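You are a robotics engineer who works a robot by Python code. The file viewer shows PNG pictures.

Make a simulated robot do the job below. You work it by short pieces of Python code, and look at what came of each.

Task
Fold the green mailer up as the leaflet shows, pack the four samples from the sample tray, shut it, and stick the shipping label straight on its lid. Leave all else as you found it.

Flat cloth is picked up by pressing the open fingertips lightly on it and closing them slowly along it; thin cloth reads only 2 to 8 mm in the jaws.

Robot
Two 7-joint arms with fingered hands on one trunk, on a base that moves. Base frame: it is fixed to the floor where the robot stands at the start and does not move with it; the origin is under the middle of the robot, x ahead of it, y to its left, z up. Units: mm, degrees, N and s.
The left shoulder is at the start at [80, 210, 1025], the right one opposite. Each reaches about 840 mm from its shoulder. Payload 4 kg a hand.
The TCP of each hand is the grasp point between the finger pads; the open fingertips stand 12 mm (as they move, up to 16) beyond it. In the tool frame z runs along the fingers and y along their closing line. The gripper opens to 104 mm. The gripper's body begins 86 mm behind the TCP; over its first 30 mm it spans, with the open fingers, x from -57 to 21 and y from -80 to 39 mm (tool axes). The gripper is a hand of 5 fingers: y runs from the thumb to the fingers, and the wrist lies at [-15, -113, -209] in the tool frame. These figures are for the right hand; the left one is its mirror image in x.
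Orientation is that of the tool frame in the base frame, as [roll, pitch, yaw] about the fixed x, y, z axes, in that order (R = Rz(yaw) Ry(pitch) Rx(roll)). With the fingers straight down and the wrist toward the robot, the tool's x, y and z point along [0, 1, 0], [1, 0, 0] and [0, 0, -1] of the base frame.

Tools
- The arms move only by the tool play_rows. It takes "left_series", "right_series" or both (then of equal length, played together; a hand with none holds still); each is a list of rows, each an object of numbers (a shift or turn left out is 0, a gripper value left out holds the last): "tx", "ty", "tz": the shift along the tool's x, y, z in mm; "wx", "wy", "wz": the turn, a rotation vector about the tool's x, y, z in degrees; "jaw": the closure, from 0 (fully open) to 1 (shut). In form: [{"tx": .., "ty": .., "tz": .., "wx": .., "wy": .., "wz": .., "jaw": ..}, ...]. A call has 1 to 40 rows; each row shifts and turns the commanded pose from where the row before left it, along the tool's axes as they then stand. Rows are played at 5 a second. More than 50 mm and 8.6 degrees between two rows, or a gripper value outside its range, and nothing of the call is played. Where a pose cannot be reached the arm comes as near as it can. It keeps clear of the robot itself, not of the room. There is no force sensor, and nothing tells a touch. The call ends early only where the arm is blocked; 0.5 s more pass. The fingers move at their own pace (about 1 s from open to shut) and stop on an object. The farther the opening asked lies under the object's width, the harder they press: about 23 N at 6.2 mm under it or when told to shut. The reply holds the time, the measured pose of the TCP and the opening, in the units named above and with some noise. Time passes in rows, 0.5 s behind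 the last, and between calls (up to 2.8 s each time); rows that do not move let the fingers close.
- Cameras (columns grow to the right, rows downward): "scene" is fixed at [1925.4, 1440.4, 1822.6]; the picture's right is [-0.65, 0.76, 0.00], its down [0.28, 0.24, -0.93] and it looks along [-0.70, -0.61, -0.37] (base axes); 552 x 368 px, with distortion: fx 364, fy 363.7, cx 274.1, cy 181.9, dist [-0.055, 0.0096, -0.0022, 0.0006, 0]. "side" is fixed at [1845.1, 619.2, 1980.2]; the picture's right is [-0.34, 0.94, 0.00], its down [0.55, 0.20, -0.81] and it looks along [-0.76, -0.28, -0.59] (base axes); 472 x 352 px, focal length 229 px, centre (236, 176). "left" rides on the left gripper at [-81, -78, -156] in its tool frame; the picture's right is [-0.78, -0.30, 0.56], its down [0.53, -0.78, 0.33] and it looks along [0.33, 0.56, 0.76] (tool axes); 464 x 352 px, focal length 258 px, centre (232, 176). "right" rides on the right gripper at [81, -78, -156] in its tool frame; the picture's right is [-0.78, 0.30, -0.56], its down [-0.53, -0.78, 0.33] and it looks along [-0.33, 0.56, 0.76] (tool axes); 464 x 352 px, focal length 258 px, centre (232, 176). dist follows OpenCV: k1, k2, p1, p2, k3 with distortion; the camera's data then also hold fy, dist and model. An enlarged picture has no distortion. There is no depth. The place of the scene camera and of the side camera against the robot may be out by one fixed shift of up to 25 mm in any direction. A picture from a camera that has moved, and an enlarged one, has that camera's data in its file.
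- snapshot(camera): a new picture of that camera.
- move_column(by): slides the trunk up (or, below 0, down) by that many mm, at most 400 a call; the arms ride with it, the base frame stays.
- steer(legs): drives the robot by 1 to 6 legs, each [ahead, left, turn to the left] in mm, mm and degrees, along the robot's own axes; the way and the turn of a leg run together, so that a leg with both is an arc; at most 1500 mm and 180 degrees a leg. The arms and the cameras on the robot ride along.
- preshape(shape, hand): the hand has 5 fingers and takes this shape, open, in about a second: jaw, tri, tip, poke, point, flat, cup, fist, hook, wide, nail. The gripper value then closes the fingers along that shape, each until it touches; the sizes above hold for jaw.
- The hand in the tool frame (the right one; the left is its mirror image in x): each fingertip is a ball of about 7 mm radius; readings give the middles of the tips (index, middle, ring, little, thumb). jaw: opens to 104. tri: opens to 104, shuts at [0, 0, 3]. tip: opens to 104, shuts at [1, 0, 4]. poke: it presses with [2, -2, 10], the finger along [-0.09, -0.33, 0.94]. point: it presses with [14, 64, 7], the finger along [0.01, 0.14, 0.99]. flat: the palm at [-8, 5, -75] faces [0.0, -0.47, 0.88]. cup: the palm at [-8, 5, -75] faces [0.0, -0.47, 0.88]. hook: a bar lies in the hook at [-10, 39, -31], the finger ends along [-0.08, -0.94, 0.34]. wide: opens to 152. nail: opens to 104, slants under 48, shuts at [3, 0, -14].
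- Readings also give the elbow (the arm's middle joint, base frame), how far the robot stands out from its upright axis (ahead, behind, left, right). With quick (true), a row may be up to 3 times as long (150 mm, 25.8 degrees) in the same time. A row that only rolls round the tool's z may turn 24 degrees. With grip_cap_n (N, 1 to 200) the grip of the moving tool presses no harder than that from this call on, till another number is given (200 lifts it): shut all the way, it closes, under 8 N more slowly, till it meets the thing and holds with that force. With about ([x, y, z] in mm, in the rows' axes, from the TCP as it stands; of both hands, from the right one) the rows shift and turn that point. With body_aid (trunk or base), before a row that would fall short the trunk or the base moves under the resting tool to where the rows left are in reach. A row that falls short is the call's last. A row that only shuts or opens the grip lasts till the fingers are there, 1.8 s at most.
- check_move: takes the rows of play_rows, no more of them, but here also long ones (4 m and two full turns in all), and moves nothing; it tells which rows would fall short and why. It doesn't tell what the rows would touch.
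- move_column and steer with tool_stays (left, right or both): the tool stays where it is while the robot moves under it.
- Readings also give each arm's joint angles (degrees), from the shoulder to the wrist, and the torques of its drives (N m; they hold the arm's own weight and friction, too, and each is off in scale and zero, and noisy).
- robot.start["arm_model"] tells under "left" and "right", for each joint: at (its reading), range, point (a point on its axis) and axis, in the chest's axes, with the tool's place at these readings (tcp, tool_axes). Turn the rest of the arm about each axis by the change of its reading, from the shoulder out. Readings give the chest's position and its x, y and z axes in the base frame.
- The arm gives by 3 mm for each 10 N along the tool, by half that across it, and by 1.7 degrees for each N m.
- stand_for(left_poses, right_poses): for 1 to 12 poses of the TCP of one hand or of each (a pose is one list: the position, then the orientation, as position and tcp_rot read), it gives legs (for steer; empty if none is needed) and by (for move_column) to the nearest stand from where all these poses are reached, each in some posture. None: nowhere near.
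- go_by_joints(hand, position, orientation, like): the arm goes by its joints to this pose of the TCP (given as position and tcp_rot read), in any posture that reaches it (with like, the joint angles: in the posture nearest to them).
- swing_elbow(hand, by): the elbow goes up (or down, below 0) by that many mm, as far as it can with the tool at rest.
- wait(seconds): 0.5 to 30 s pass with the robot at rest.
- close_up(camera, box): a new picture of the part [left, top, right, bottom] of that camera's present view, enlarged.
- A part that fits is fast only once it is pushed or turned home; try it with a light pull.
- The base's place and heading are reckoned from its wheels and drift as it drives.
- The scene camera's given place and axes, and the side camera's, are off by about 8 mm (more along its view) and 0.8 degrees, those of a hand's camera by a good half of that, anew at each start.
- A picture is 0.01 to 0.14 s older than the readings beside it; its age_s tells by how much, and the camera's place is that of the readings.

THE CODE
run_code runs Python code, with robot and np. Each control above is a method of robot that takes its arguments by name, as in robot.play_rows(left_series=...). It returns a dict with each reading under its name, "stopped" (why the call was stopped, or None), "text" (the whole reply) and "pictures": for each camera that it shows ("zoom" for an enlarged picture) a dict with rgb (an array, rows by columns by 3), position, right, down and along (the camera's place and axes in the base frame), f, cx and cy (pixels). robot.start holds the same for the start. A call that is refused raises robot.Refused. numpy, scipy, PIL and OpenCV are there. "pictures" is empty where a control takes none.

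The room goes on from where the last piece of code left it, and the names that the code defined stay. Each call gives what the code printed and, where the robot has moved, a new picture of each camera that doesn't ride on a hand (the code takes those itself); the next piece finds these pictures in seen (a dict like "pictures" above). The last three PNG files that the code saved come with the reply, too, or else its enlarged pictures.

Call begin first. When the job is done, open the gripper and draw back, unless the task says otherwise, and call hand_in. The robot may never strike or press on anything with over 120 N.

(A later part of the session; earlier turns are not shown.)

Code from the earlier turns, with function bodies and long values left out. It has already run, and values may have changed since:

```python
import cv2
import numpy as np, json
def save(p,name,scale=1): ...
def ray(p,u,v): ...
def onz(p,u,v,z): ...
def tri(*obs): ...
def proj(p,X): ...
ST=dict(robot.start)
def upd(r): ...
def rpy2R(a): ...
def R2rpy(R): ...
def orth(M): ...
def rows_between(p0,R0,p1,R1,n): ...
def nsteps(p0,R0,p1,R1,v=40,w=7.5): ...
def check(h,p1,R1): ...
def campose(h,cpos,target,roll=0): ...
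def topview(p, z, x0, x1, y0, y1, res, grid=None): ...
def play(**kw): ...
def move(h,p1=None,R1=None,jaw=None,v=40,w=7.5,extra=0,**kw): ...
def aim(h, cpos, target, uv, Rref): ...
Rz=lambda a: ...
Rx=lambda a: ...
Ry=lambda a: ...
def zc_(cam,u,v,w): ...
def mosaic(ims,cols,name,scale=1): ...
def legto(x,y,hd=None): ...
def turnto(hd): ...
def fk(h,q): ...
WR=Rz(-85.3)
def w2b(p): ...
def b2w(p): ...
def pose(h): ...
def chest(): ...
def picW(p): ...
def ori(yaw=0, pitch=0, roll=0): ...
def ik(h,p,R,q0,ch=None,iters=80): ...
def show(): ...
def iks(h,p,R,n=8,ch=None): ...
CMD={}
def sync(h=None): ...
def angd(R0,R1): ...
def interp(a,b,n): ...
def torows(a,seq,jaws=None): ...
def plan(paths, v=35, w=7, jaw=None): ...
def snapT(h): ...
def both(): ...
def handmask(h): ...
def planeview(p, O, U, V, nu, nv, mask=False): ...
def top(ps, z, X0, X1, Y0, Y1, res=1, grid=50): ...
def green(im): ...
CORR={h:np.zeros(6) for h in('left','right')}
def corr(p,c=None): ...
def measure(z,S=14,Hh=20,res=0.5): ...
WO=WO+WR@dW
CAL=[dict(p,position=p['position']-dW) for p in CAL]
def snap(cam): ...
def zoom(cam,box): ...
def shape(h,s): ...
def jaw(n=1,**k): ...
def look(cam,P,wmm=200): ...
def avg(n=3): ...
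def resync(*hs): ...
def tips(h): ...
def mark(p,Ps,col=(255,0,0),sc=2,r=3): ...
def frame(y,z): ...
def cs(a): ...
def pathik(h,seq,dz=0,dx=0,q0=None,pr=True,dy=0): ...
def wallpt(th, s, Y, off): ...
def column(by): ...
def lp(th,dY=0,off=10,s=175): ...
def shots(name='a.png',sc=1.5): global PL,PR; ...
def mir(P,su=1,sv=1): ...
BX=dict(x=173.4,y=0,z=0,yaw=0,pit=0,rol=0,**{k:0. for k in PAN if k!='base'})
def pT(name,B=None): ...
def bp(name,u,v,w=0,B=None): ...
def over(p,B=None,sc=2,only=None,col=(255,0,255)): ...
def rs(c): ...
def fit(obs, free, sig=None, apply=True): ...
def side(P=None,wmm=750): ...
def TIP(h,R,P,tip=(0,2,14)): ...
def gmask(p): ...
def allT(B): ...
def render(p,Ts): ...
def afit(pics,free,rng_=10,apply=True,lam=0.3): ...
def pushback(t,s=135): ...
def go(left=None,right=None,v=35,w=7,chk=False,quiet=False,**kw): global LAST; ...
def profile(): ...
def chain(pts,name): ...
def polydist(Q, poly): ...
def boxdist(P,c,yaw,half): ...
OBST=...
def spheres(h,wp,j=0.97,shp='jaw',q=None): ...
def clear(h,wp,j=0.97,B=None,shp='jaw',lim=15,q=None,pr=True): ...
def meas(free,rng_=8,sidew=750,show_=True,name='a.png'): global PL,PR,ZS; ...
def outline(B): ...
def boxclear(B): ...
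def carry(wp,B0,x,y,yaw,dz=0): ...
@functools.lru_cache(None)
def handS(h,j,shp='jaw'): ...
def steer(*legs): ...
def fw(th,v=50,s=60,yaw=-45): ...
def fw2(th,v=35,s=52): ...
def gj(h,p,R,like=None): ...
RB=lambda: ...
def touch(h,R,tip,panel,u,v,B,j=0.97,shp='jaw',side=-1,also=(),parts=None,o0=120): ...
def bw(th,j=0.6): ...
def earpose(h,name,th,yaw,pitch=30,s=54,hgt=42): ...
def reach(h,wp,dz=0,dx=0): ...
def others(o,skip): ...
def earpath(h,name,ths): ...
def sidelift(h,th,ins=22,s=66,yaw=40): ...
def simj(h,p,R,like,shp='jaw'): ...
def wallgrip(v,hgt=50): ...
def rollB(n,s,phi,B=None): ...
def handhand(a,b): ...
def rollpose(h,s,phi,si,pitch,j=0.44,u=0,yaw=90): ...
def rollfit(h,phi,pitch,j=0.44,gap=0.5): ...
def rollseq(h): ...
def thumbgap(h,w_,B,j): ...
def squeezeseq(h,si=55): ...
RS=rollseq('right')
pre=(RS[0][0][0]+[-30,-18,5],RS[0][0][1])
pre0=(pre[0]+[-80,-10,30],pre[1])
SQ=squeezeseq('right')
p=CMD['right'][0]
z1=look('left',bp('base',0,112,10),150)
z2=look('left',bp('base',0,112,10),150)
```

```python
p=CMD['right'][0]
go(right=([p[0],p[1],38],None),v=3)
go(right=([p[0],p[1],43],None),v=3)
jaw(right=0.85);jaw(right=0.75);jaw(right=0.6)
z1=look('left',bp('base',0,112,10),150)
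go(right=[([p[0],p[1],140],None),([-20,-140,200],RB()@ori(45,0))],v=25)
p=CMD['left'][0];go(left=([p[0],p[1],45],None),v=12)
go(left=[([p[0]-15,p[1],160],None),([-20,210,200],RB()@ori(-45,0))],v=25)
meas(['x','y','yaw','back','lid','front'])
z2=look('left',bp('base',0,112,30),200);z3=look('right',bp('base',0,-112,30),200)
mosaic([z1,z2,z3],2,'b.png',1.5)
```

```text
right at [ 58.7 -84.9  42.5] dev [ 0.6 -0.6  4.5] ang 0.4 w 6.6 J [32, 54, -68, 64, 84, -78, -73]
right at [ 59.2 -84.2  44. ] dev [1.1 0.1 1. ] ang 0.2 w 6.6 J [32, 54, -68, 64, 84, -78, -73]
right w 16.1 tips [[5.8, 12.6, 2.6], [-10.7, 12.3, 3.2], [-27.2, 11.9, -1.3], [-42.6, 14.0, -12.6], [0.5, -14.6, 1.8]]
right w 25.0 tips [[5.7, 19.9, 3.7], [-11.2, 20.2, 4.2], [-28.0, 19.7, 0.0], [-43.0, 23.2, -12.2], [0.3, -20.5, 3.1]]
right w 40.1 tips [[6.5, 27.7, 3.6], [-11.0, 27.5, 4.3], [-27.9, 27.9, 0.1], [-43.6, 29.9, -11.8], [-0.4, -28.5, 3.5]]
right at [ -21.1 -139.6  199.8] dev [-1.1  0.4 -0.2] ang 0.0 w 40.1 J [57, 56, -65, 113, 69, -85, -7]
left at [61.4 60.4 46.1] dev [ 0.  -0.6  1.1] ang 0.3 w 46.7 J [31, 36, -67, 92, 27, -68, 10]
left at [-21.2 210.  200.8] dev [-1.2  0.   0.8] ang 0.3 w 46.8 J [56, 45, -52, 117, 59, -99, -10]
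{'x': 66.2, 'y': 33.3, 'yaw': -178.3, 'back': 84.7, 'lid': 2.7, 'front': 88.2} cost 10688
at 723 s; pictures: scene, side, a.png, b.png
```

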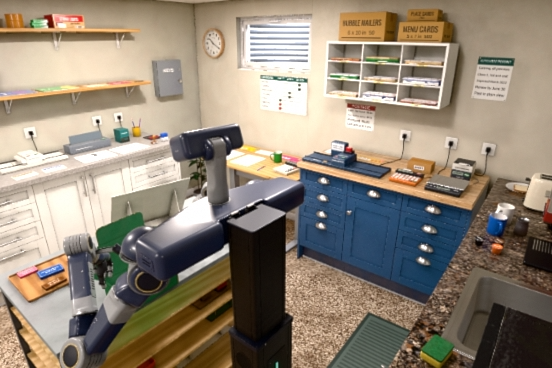

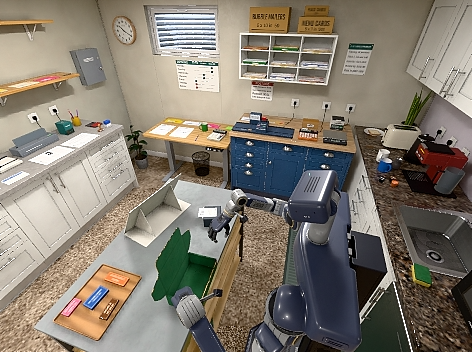

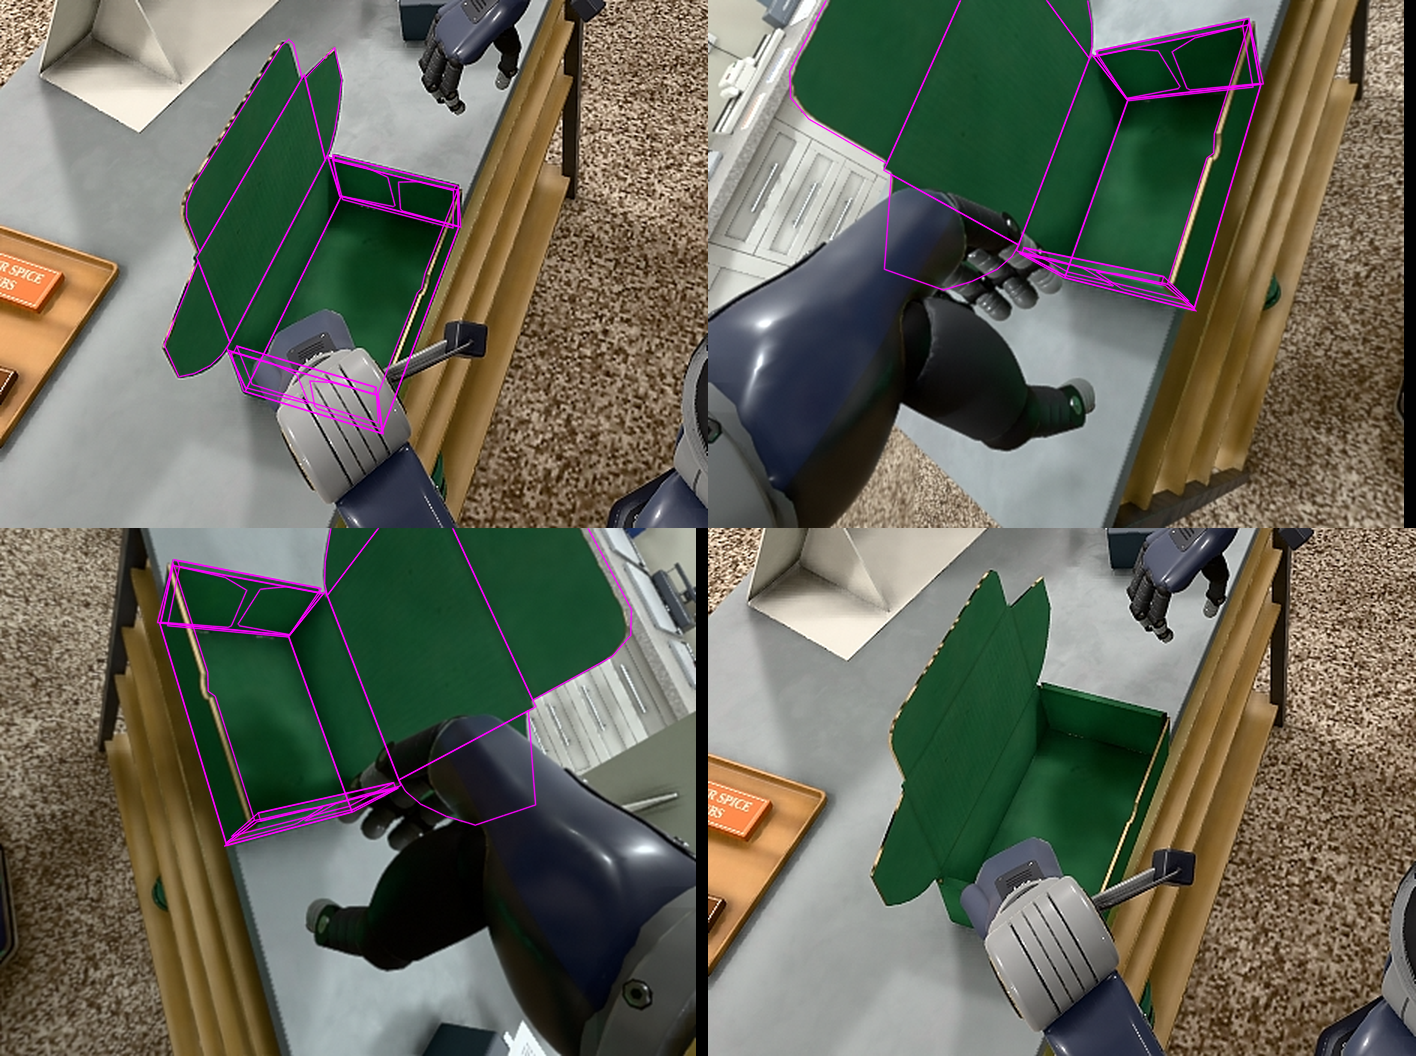

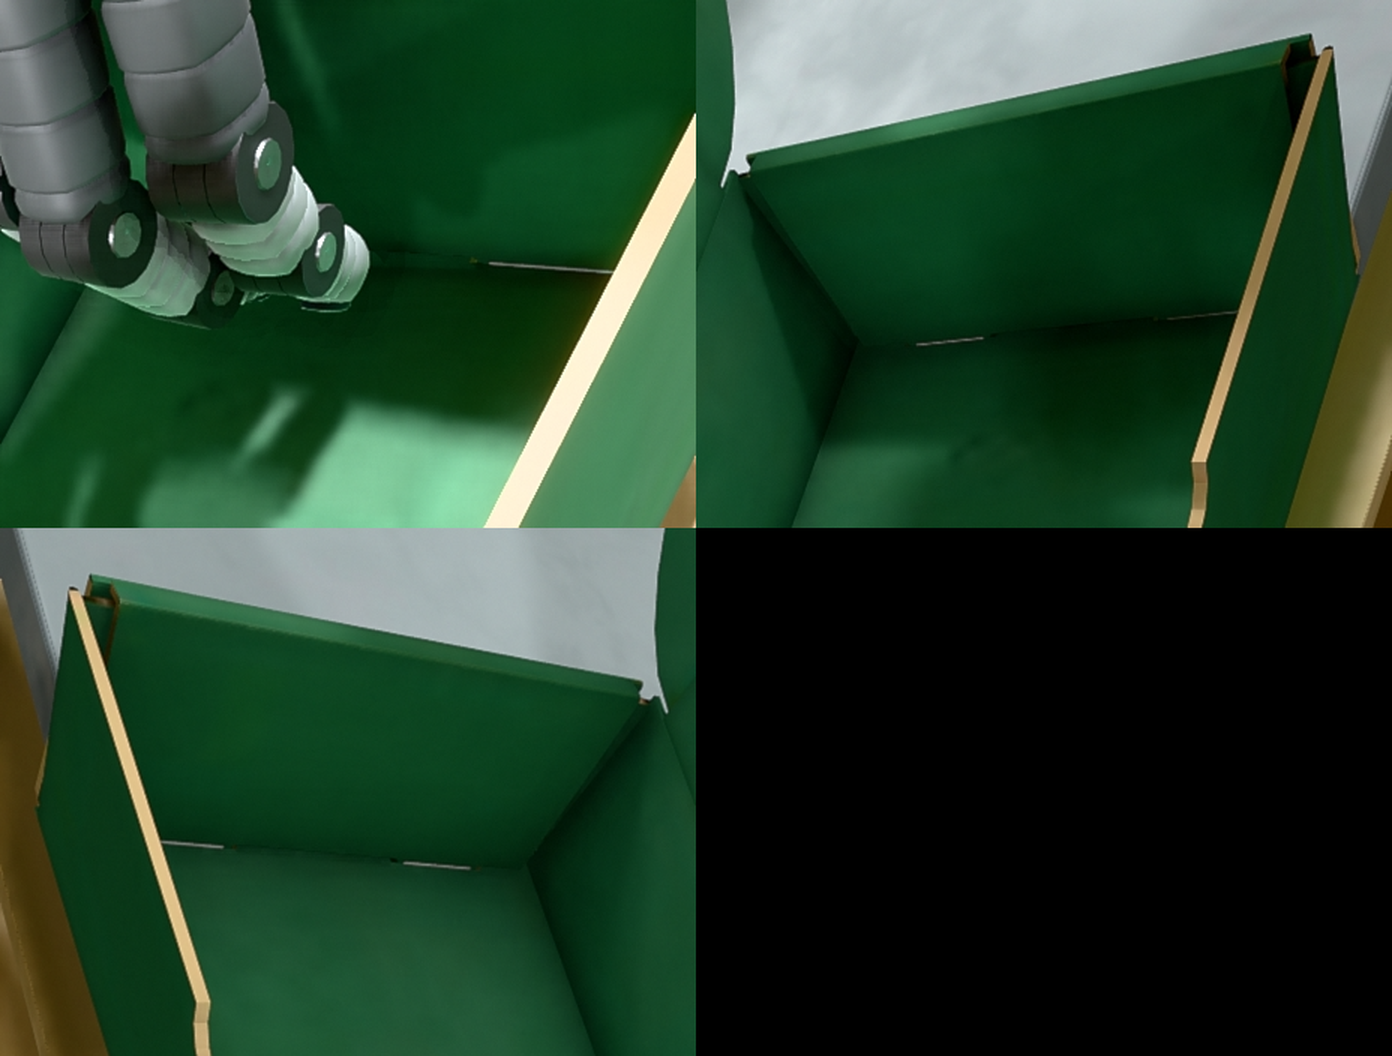

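```python
def endgrip(h,hgt=52,u=8):
    sg=1 if h=='right' else -1;return (bp('base',u,sg*116.5,hgt),RB()@ori(sg*90))
GL,GR=endgrip('left'),endgrip('right');B0=dict(BX)
tgt=(118,175,-180)
def seqs(G): return [(G[0]+[0,0,70],G[1]),G,(G[0]+[0,0,7],G[1]),carry(G,B0,*tgt,7),carry(G,B0,*tgt,0)]
sl,sr=seqs(GL),seqs(GR);clear('left',GL,0.6,lim=20);clear('right',GR,0.6,lim=20)
if go(left=sl,right=sr,chk=True):
    jaw(left=0.6,right=0.6)
    go(left=sl[0],right=sr[0]);go(left=GL,right=GR,v=20)
    jaw(2,left=1,right=1,cap=12)
    go(left=sl[2:],right=sr[2:],v=12)
    jaw(left=0.6,right=0.6)
    go(left=(CMD['left'][0]+[0,0,85],None),right=(CMD['right'][0]+[0,0,85],None),v=25)
    go(left=([40,340,210],ori(-40)),right=([20,-20,210],ori(40)))
    BX.update(x=tgt[0],y=tgt[1],yaw=tgt[2]);meas(['x','y','yaw','back'])
```

```text
left [ 54.8 149.5  55. ] {'efM': (16.7, 'thumb'), 'ebM': (19.4, 'middle'), 'sM': (14.5, 'thumb'), 'rM': (16.2, 'little'), 'iM': (12.4, 'middle')}
    right [ 61.7 -83.4  55. ] {'efP': (16.7, 'thumb'), 'ebP': (19.4, 'middle'), 'sP': (14.5, 'thumb'), 'rP': (16.2, 'little'), 'iP': (12.4, 'middle')}
CHK every row is in reach
left w 42.0 tips [[-6.1, 28.1, 3.8], [11.2, 28.3, 3.7], [27.2, 27.1, -0.2], [42.0, 29.9, -12.9], [0.7, -28.1, 2.5]]
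right w 40.1 tips [[6.5, 27.7, 3.6], [-11.0, 27.5, 4.3], [-27.9, 27.9, 0.1], [-43.6, 29.9, -11.8], [-0.4, -28.5, 3.5]]
left at [ 56.8 148.5 124.8] dev [ 2.1 -1.  -0.2] ang 0.2 w 42.0 J [37, 53, -55, 78, 76, -91, -59]
right at [ 63.1 -83.  125.3] dev [1.4 0.4 0.3] ang 0.3 w 40.1 J [32, 62, -65, 70, 88, -84, -63]
left at [ 56.3 148.7  56.1] dev [ 1.6 -0.8  1.1] ang 0.1 w 42.0 J [38, 47, -59, 73, 73, -85, -66]
right at [ 64.2 -84.1  53.8] dev [ 2.5 -0.7 -1.2] ang 0.2 w 40.1 J [32, 56, -68, 65, 85, -78, -71]
left w 3.6 tips [[-5.3, 8.3, 5.1], [11.1, 8.9, 3.7], [27.1, 9.1, -0.2], [42.0, 8.0, -12.0], [0.0, -11.2, 3.0]]
right w 2.1 tips [[6.0, 5.5, 5.4], [-10.7, 7.1, 3.8], [-28.1, 7.7, 2.1], [-42.8, 4.9, -11.0], [-0.6, -13.1, 2.0]]
left at [111.1 291.2  56.6] dev [ 1.1 -0.3  1.6] ang 0.3 w 3.6 J [39, 60, -52, 46, 80, -92, -92]
right at [110.7  58.8  55.4] dev [0.7 0.3 0.4] ang 0.6 w 0.8 J [4, 63, -63, 44, 86, -69, -66]
left w 39.8 tips [[-5.9, 28.5, 4.1], [11.7, 28.3, 3.5], [28.6, 28.3, 1.5], [43.5, 30.0, -12.3], [0.2, -29.2, 2.3]]
right w 40.9 tips [[6.4, 28.5, 3.8], [-10.7, 28.5, 4.2], [-26.5, 28.5, -0.7], [-42.6, 30.5, -11.7], [0.1, -28.9, 3.0]]
left at [112.3 292.9 142.4] dev [2.3 1.4 2.4] ang 0.1 w 39.8 J [40, 66, -50, 52, 83, -100, -83]
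right at [113.1  58.3 140.2] dev [ 3.1 -0.2  0.2] ang 0.3 w 40.9 J [7, 70, -62, 51, 88, -76, -57]
left at [ 40.9 340.4 211.3] dev [0.9 0.4 1.3] ang 0.1 w 39.8 J [64, 56, -48, 95, 70, -95, -28]
right at [ 20.6 -19.2 212.1] dev [0.6 0.8 2.1] ang 0.4 w 40.9 J [33, 67, -69, 106, 58, -79, 21]
{'x': 115.7, 'y': 176.0, 'yaw': -180.0, 'back': 84.7} cost 9666
at 740 s; pictures: scene, side, a.png
```

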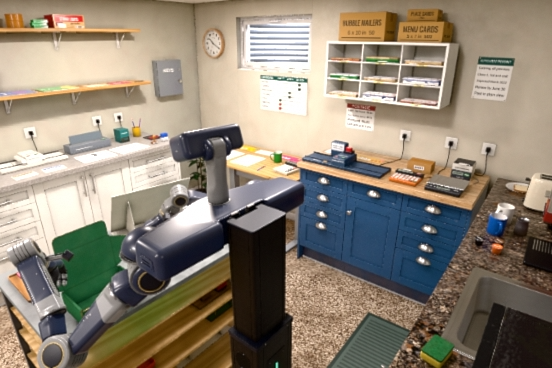

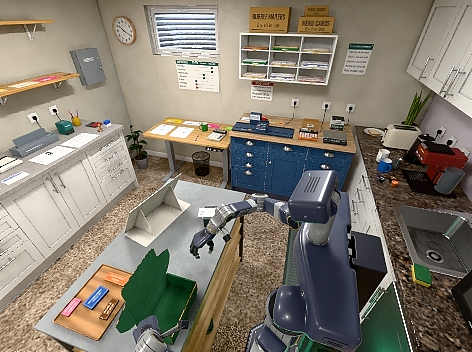

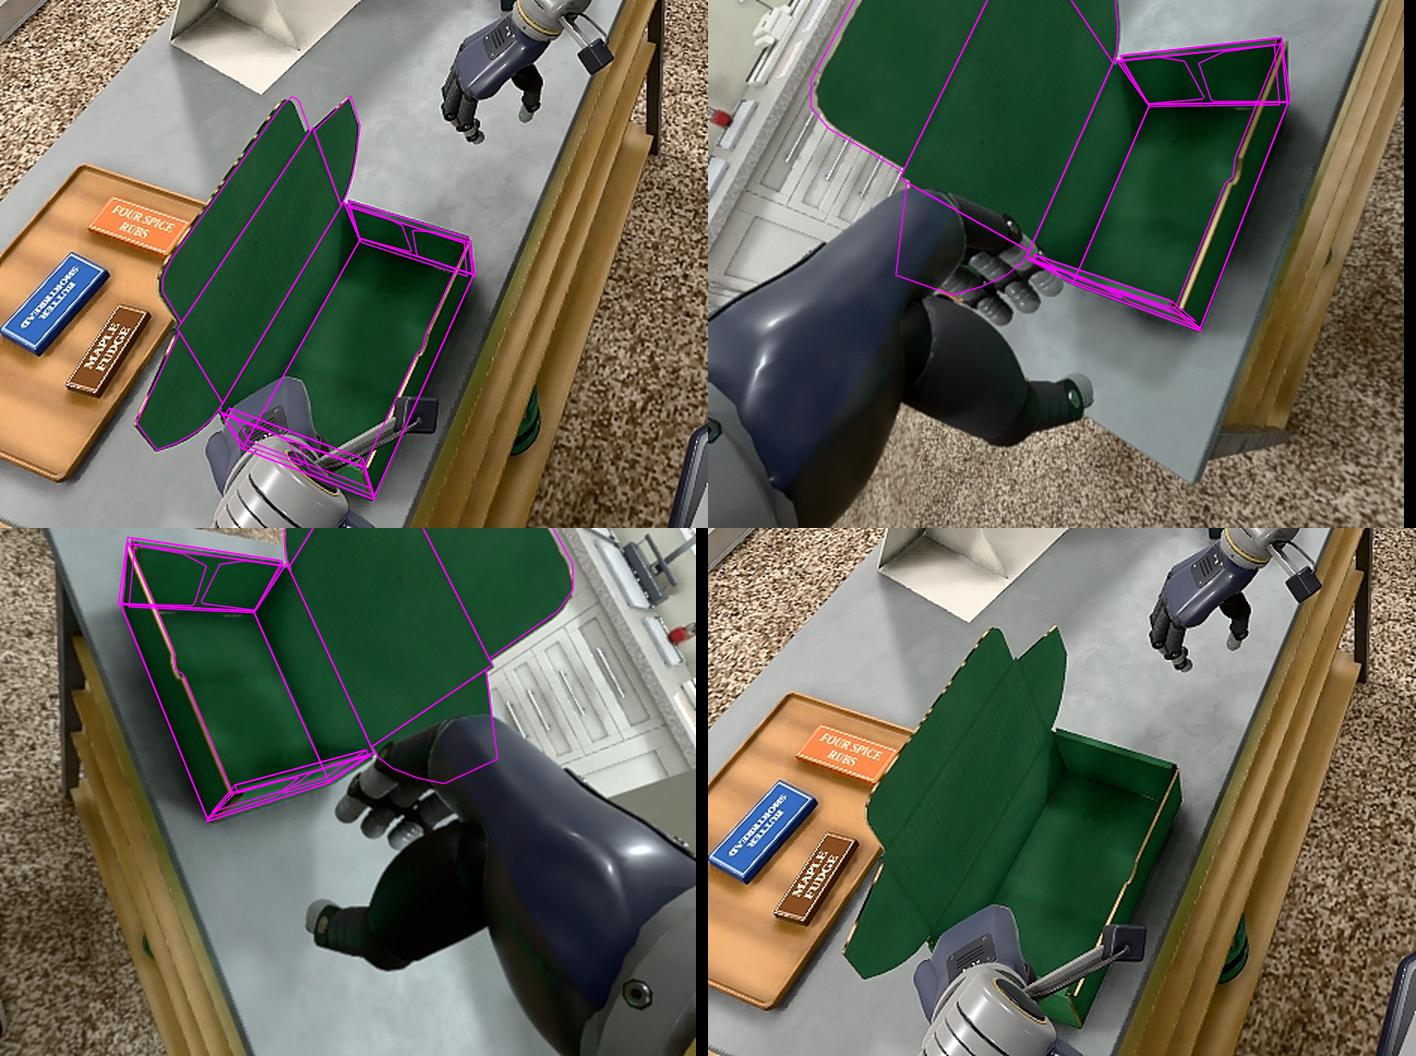

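```python
show()
print(BX)
import inspect
PL=snap('left');PR=snap('right');PS=snap('side');PC=snap('scene')
from PIL import Image
Image.fromarray(PL['rgb']).resize((928,704)).save('a.png')
Image.fromarray(PR['rgb']).resize((928,704)).save('b.png')
Image.fromarray(PC['rgb']).resize((1104,736)).save('c.png')
```

```text
left [ 40.9 340.4 211.3] y [0.77, -0.64, 0.0] z [0.0, -0.0, -1.0] w 39.8 J [63.9, 56.0, -47.5, 94.6, 70.0, -94.7, -27.7] elb [-277.6  450.4  235.2]
right [ 20.6 -19.2 212.1] y [0.77, 0.64, 0.0] z [0.0, -0.0, -1.0] w 40.9 J [33.2, 67.3, -69.4, 105.8, 57.5, -79.4, 21.0] elb [-174.8 -360.4  292.2]
base [1285.2, 773.8, -87.1] chestW [-451.5   32.4  416.1] t 740.3
{'x': np.float64(115.7), 'y': np.float64(176.0), 'z': 0, 'yaw': np.float64(-180.0), 'pit': 0, 'rol': 0, 'front': np.float64(88.225), 'back': np.float64(84.695), 'lid': np.float64(2.7100000000000004), 'tuck': 0, 'efP': 90, 'ebP': 90, 'dP': 0, 'sP': 90, 'rP': 90, 'iP': 90, 'efM': 90, 'ebM': 90, 'dM': 0, 'sM': 90, 'rM': 90, 'iM': 90}
at 740 s; pictures: a.png, b.png, c.png
```

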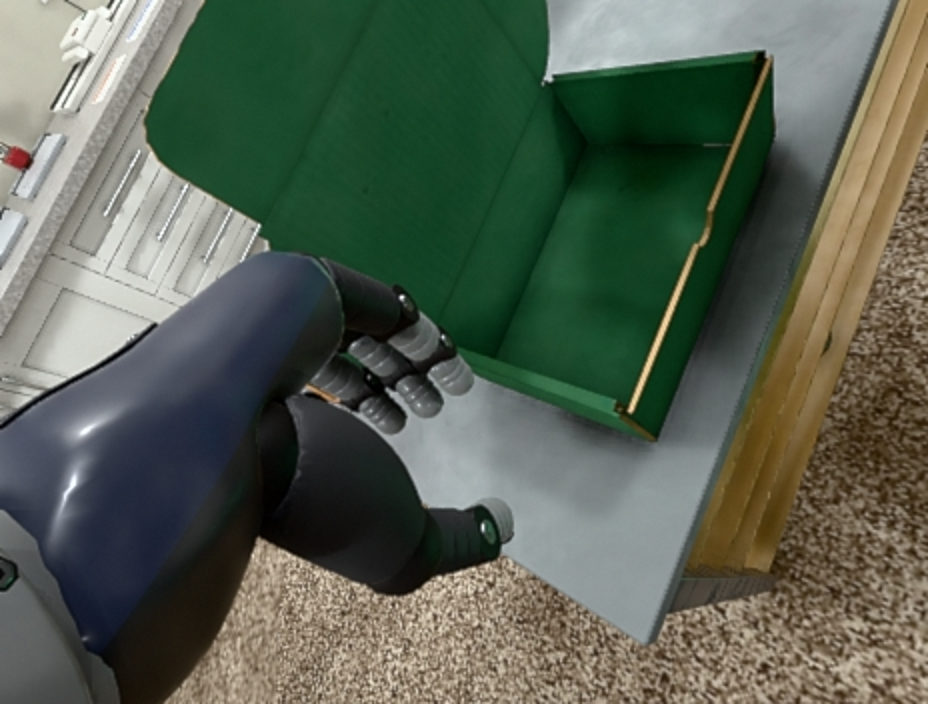

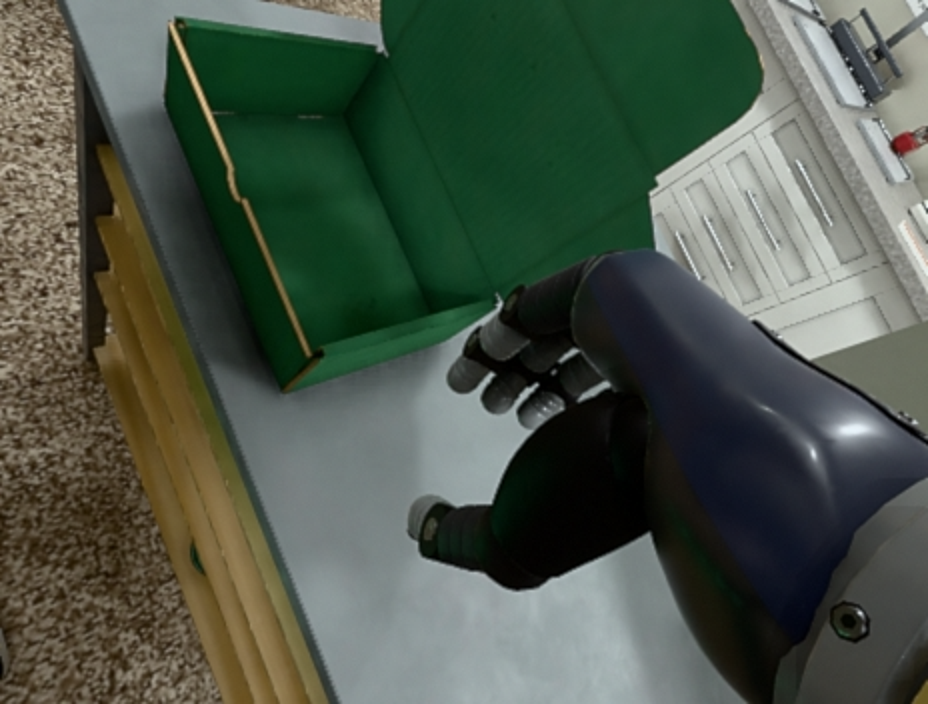

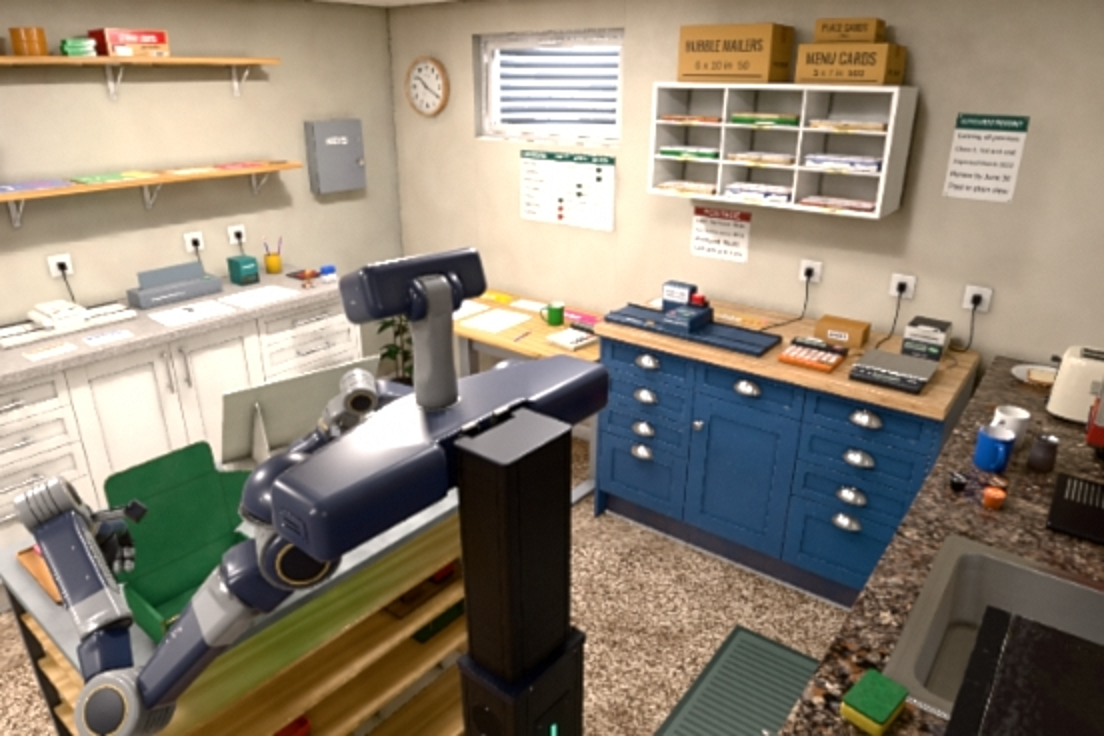

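```python
import dis
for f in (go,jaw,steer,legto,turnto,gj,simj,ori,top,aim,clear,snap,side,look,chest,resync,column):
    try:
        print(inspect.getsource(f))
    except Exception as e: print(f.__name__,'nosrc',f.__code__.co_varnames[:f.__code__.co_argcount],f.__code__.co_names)
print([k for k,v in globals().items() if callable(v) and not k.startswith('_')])
print(len(CAL),[ (type(c), list(c.keys()) if isinstance(c,dict) else len(c)) for c in CAL[:2]])
print(CORR); print(OBST)
Image.fromarray(PS['rgb']).resize((944*1,704)).save('a.png')
```

```text
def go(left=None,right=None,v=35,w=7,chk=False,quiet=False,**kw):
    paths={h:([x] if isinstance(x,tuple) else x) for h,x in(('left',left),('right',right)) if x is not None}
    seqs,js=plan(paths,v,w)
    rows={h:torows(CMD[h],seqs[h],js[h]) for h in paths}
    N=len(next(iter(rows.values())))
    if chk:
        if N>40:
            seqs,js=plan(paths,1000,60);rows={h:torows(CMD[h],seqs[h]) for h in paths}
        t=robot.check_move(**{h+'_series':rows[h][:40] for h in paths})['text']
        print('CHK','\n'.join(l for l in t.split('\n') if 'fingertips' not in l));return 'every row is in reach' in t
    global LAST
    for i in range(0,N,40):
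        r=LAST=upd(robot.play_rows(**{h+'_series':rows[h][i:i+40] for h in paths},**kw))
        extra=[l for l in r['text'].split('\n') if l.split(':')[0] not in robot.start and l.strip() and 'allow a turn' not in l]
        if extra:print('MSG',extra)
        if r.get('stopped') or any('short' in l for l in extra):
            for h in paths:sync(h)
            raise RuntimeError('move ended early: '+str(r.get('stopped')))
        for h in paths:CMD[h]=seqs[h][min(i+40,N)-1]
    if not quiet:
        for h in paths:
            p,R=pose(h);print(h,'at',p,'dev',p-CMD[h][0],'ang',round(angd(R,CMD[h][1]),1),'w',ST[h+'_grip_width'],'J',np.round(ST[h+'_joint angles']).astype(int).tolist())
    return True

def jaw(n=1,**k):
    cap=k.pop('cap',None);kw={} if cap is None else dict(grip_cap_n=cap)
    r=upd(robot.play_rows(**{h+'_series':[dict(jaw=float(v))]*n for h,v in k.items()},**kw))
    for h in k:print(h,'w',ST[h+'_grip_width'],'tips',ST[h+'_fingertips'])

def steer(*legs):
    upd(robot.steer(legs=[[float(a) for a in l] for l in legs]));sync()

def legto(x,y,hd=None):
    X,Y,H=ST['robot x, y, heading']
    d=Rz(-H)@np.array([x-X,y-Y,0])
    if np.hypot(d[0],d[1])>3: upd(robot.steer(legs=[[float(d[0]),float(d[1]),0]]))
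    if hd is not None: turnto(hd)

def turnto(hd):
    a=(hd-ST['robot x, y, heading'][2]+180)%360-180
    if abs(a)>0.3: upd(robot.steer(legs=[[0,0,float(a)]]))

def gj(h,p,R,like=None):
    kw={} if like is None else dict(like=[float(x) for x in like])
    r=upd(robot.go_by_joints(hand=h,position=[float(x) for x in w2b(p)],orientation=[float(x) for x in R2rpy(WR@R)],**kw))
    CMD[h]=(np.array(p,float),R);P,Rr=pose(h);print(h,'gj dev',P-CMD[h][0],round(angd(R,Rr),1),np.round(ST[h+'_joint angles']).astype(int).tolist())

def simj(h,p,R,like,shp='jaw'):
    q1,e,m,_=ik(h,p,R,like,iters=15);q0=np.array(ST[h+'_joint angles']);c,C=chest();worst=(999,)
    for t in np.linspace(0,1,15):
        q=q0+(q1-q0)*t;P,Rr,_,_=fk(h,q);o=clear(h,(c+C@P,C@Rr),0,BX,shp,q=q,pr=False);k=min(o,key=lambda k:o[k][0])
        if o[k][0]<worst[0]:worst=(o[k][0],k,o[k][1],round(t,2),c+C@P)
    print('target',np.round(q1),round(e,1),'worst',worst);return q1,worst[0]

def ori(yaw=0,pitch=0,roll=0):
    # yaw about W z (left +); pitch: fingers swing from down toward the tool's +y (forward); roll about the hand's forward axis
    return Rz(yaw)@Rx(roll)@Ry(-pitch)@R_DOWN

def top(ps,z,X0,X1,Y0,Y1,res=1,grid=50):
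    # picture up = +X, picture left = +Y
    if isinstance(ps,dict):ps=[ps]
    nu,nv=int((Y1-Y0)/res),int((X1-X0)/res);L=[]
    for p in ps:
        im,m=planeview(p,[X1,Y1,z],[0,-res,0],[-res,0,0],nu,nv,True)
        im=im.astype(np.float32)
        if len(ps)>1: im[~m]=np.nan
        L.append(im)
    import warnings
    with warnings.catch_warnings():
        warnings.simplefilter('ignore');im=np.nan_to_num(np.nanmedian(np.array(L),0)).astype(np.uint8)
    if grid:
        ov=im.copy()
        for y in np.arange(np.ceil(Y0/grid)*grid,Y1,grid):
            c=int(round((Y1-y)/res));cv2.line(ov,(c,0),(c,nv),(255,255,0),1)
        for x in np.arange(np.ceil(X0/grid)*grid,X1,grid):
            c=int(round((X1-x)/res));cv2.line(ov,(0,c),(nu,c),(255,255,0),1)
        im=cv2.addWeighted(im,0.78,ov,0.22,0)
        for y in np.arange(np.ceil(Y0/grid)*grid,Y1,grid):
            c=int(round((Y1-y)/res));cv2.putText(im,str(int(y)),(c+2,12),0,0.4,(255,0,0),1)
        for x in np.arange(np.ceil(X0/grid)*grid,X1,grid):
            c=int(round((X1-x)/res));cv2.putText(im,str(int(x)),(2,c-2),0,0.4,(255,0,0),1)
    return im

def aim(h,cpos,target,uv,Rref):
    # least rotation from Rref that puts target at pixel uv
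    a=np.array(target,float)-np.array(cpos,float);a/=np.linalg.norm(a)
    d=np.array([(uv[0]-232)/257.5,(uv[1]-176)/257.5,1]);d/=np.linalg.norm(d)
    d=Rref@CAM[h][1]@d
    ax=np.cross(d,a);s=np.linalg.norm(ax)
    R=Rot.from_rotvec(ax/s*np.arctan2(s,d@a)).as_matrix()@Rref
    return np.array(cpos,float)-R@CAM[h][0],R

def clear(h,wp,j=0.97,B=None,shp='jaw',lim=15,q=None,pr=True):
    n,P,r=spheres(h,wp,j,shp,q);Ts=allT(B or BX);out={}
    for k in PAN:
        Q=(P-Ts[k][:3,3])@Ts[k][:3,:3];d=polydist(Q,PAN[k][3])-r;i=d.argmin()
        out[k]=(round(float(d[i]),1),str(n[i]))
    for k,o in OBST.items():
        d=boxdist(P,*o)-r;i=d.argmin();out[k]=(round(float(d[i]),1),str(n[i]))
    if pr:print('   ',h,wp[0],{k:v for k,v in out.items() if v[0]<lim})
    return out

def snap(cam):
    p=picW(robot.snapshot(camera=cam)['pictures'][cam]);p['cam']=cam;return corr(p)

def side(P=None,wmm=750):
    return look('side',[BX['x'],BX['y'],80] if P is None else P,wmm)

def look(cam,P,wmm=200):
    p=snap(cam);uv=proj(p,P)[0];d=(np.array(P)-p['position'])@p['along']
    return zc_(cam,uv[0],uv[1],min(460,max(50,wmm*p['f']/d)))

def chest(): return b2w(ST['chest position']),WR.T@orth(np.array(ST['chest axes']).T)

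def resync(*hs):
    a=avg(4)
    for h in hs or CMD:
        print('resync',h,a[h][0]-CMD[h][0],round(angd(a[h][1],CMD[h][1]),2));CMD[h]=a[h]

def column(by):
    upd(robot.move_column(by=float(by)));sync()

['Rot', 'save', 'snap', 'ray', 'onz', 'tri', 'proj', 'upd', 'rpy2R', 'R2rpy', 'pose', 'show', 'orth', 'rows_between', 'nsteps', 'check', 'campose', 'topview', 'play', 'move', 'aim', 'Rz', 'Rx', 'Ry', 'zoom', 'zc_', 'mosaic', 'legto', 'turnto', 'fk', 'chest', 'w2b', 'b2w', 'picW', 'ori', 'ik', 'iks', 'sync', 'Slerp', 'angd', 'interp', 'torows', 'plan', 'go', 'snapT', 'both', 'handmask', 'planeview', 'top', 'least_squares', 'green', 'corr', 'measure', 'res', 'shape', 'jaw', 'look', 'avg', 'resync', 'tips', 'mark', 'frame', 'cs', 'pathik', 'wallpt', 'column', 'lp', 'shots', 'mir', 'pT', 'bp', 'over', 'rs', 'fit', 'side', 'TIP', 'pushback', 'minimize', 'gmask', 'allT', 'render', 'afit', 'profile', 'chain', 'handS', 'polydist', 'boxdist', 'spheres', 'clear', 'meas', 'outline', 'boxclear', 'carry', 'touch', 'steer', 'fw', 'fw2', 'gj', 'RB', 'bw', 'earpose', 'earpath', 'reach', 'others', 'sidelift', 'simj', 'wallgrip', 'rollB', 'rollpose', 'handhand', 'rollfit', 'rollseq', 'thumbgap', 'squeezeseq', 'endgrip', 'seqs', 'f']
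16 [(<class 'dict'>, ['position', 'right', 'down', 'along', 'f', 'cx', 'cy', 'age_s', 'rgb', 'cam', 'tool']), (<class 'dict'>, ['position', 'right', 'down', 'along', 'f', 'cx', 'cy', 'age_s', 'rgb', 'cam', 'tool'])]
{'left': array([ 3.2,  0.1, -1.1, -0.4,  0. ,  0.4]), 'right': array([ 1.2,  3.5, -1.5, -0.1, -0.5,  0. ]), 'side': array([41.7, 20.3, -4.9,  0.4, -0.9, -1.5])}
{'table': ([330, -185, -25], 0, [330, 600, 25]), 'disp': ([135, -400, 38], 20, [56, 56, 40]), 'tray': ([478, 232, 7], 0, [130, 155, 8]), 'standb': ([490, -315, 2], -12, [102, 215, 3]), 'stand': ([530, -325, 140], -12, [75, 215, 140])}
at 740 s; pictures: a.png
```

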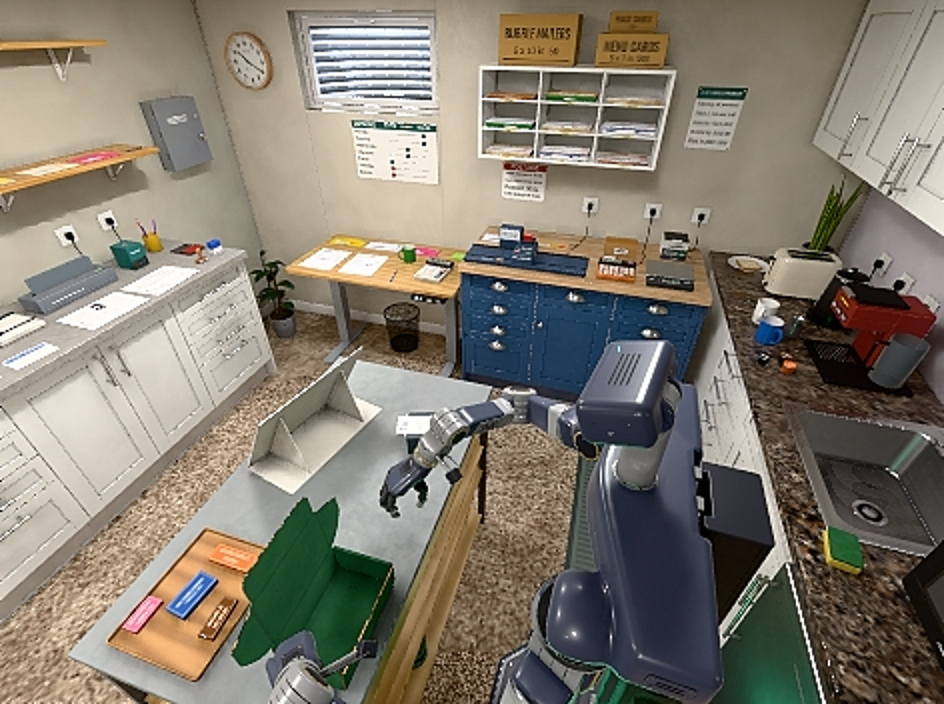

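```python
print(b2w([1845.1,619.2,1980.2]),b2w([1925.4,1440.4,1822.6]),b2w([0,0,0]))
print(ST.keys())
wp=[(np.array([0,450,260.]),ori(-20)),(np.array([-60,600,300.]),ori(30,10))]
go(left=wp,chk=True)
```

```text
[-259.7  570.  1145.2] [-1071.6   717.3   987.6] [  206.2 -1319.7  -835. ]
dict_keys(['stopped', 'text', 'time_s', 'left_position', 'left_tcp_rot', 'left_grip_width', 'left_shape', 'left_fingertips', 'left_joint angles', 'left_joint torques', 'left_elbow', 'right_position', 'right_tcp_rot', 'right_grip_width', 'right_shape', 'right_fingertips', 'right_joint angles', 'right_joint torques', 'right_elbow', 'trunk travel left (down, up)', 'robot x, y, heading', 'stands out', 'chest position', 'chest axes', 'pictures', 'arm_model', "left joints allow a turn about the tool's z of", "right joints allow a turn about the tool's z of", 'left hand out of reach, approached as far as the arm can', 'right hand out of reach, approached as far as the arm can'])
CHK every row is in reach
at 740 s; pictures: scene, side
```

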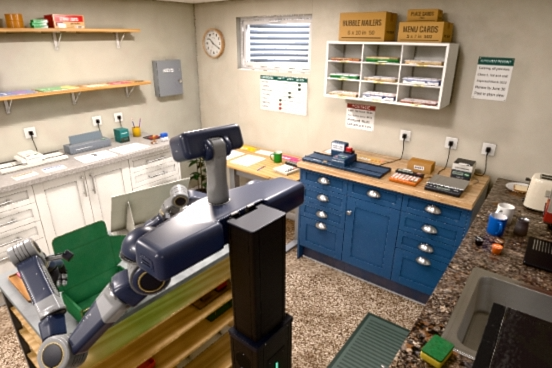

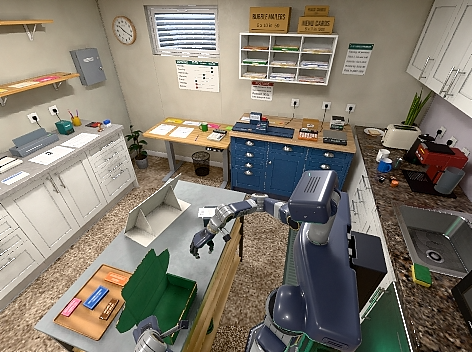

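```python
go(left=wp)
A=snap('left')
go(left=(np.array([-120,620,300.]),ori(60,15)),chk=True)
Image.fromarray(A['rgb']).resize((928,704)).save('a.png')
save(top(A,-835,-700,1100,300,1700,res=2,grid=200),'b.png')
```

```text
left at [-58.  597.9 300.9] dev [ 2.  -2.1  0.9] ang 0.2 w 39.8 J [89, 60, -35, 101, 46, -95, 6]
CHK every row is in reach
Traceback (most recent call last):
  File "code111", line 5, in <module>
    save(top(A,-835,-700,1100,300,1700,res=2,grid=200),'b.png')
    ~~~~^^^^^^^^^^^^^^^^^^^^^^^^^^^^^^^^^^^^^^^^^^^^^^^^^^^^^^^
  File "code2", line 6, in save
    im=Image.fromarray(np.asarray(p['rgb']).astype(np.uint8))
                                  ~^^^^^^^
IndexError: only integers, slices (`:`), ellipsis (`...`), numpy.newaxis (`None`) and integer or boolean arrays are valid indices
at 744 s; pictures: scene, side, a.png
```

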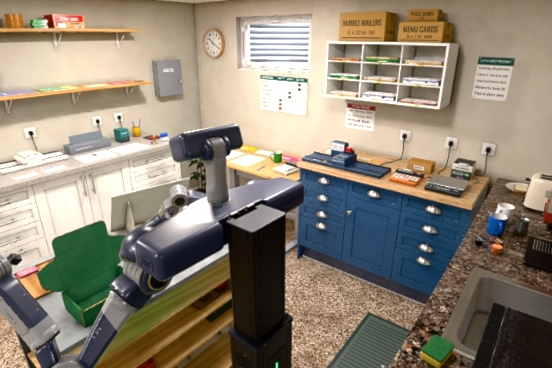

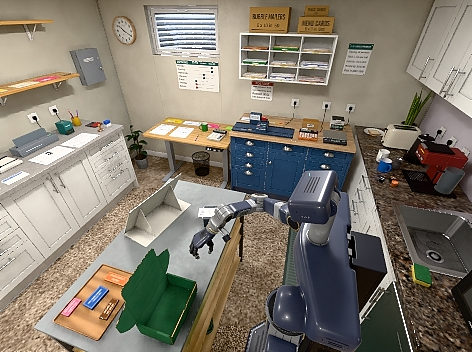

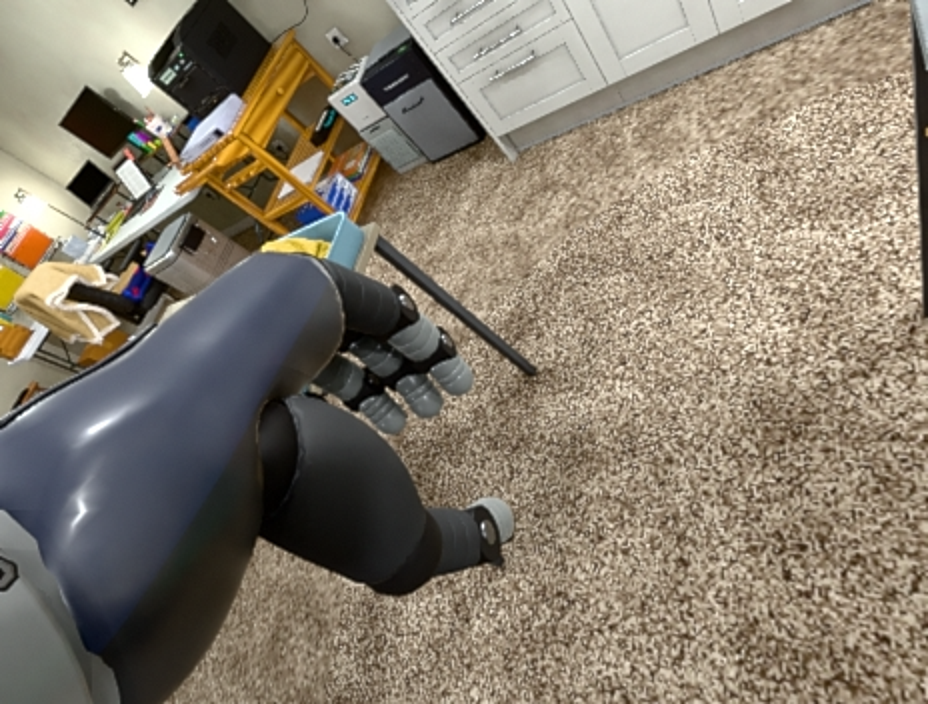

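```python
def sv(im,n): Image.fromarray(np.asarray(im).astype(np.uint8)).save(n)
go(left=(np.array([-120,620,300.]),ori(65,15)))
A2=snap('left')
sv(cv2.resize(A2['rgb'],(928,704),interpolation=cv2.INTER_CUBIC),'a.png')
print('leg',onz(A,266,186,-835),'cab',onz(A,257,80,-835))
sv(np.hstack([top(A,-835,-700,1100,300,1900,res=3,grid=200),top(A2,-835,-700,1100,300,1900,res=3,grid=200)]),'b.png')
```

```text
left at [-121.3  619.1  302.3] dev [-1.3 -0.9  2.3] ang 0.1 w 39.8 J [91, 56, -40, 114, 19, -105, 32]
leg [ 582.6 1373.1 -835. ] cab [1675.  1670.3 -835. ]
at 745 s; pictures: scene, side, a.png, b.png
```

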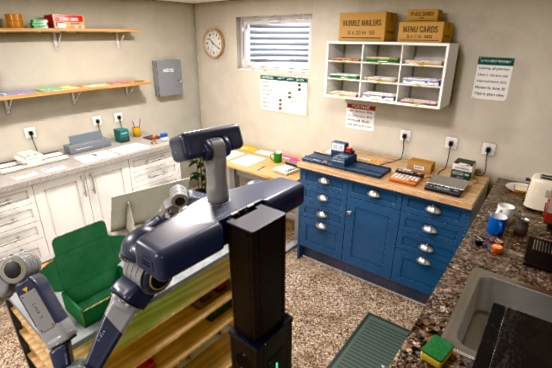

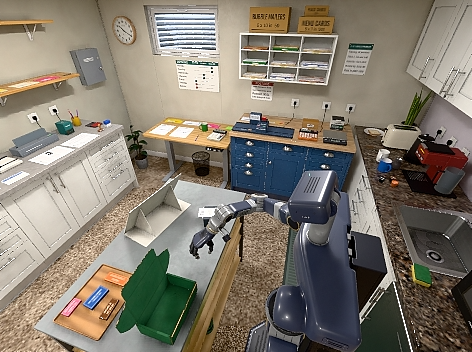

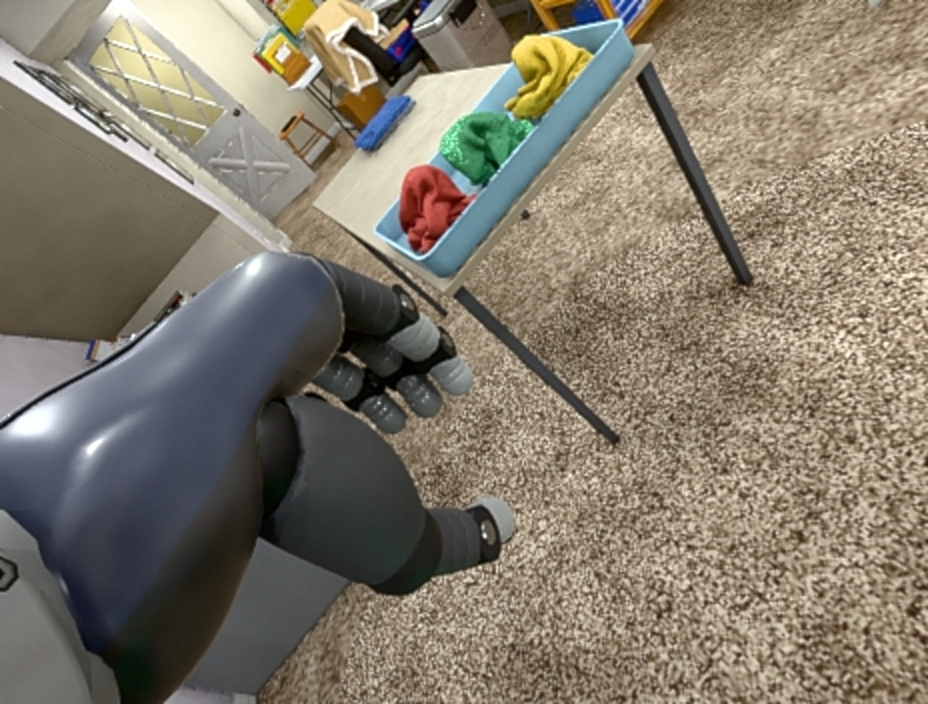

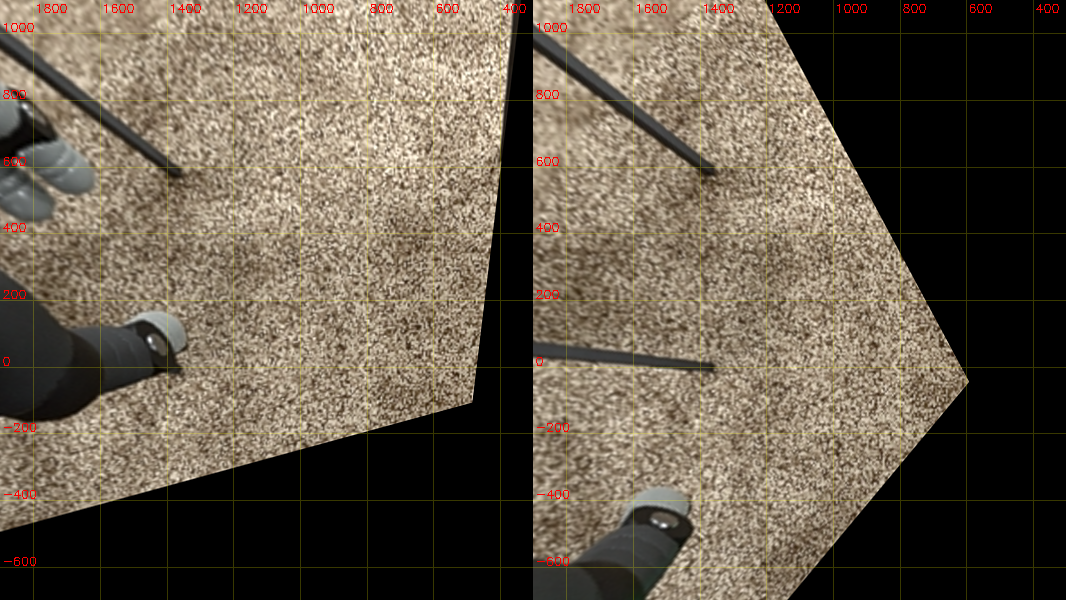

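```python
WO0,WR0=WO.copy(),WR.copy()
def picW(p):
    fixed=min(np.linalg.norm(np.array(p['position'])-c) for c in([1845.1,619.2,1980.2],[1925.4,1440.4,1822.6]))<30
    O,R=(WO0,WR0) if fixed else (WO,WR)
    q=dict(p);q['position']=R.T@(np.array(p['position'],float)-O)
    for k in('right','down','along'):q[k]=R.T@np.array(p[k])
    return q
L=[(np.array([-40,500,300.]),ori(0,5)),(np.array([0,300,300.]),ori(-40))]
Rr=[(np.array([10,-100,300.]),ori(40)),(np.array([0,-230,300.]),ori(40))]
if go(left=L,right=Rr,chk=True): go(left=L,right=Rr)
show();print(ST['stands out'])
meas(None)
```

```text
CHK every row is in reach
left at [ -0.8 301.1 299.9] dev [-0.8  1.1 -0.1] ang 0.5 w 39.8 J [64, 68, -44, 104, 81, -101, -10]
right at [   1.  -229.5  301.2] dev [1.  0.5 1.2] ang 0.3 w 40.9 J [61, 72, -50, 103, 84, -95, -9]
left [ -0.8 301.1 299.9] y [0.77, -0.64, -0.01] z [-0.01, 0.01, -1.0] w 39.8 J [63.7, 68.4, -44.1, 104.3, 81.3, -101.4, -10.1] elb [-260.5  479.2  290.9]
right [   1.  -229.5  301.2] y [0.77, 0.64, 0.0] z [0.0, 0.0, -1.0] w 40.9 J [60.6, 71.6, -49.7, 102.8, 83.5, -94.7, -8.6] elb [-274.2 -442.3  306.1]
base [1285.2, 773.7, -87.1] chestW [-450.5   31.4  414.1] t 748.9
[542.0, 270.0, 541.0, 529.0]
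at 749 s; pictures: scene, side, a.png
```

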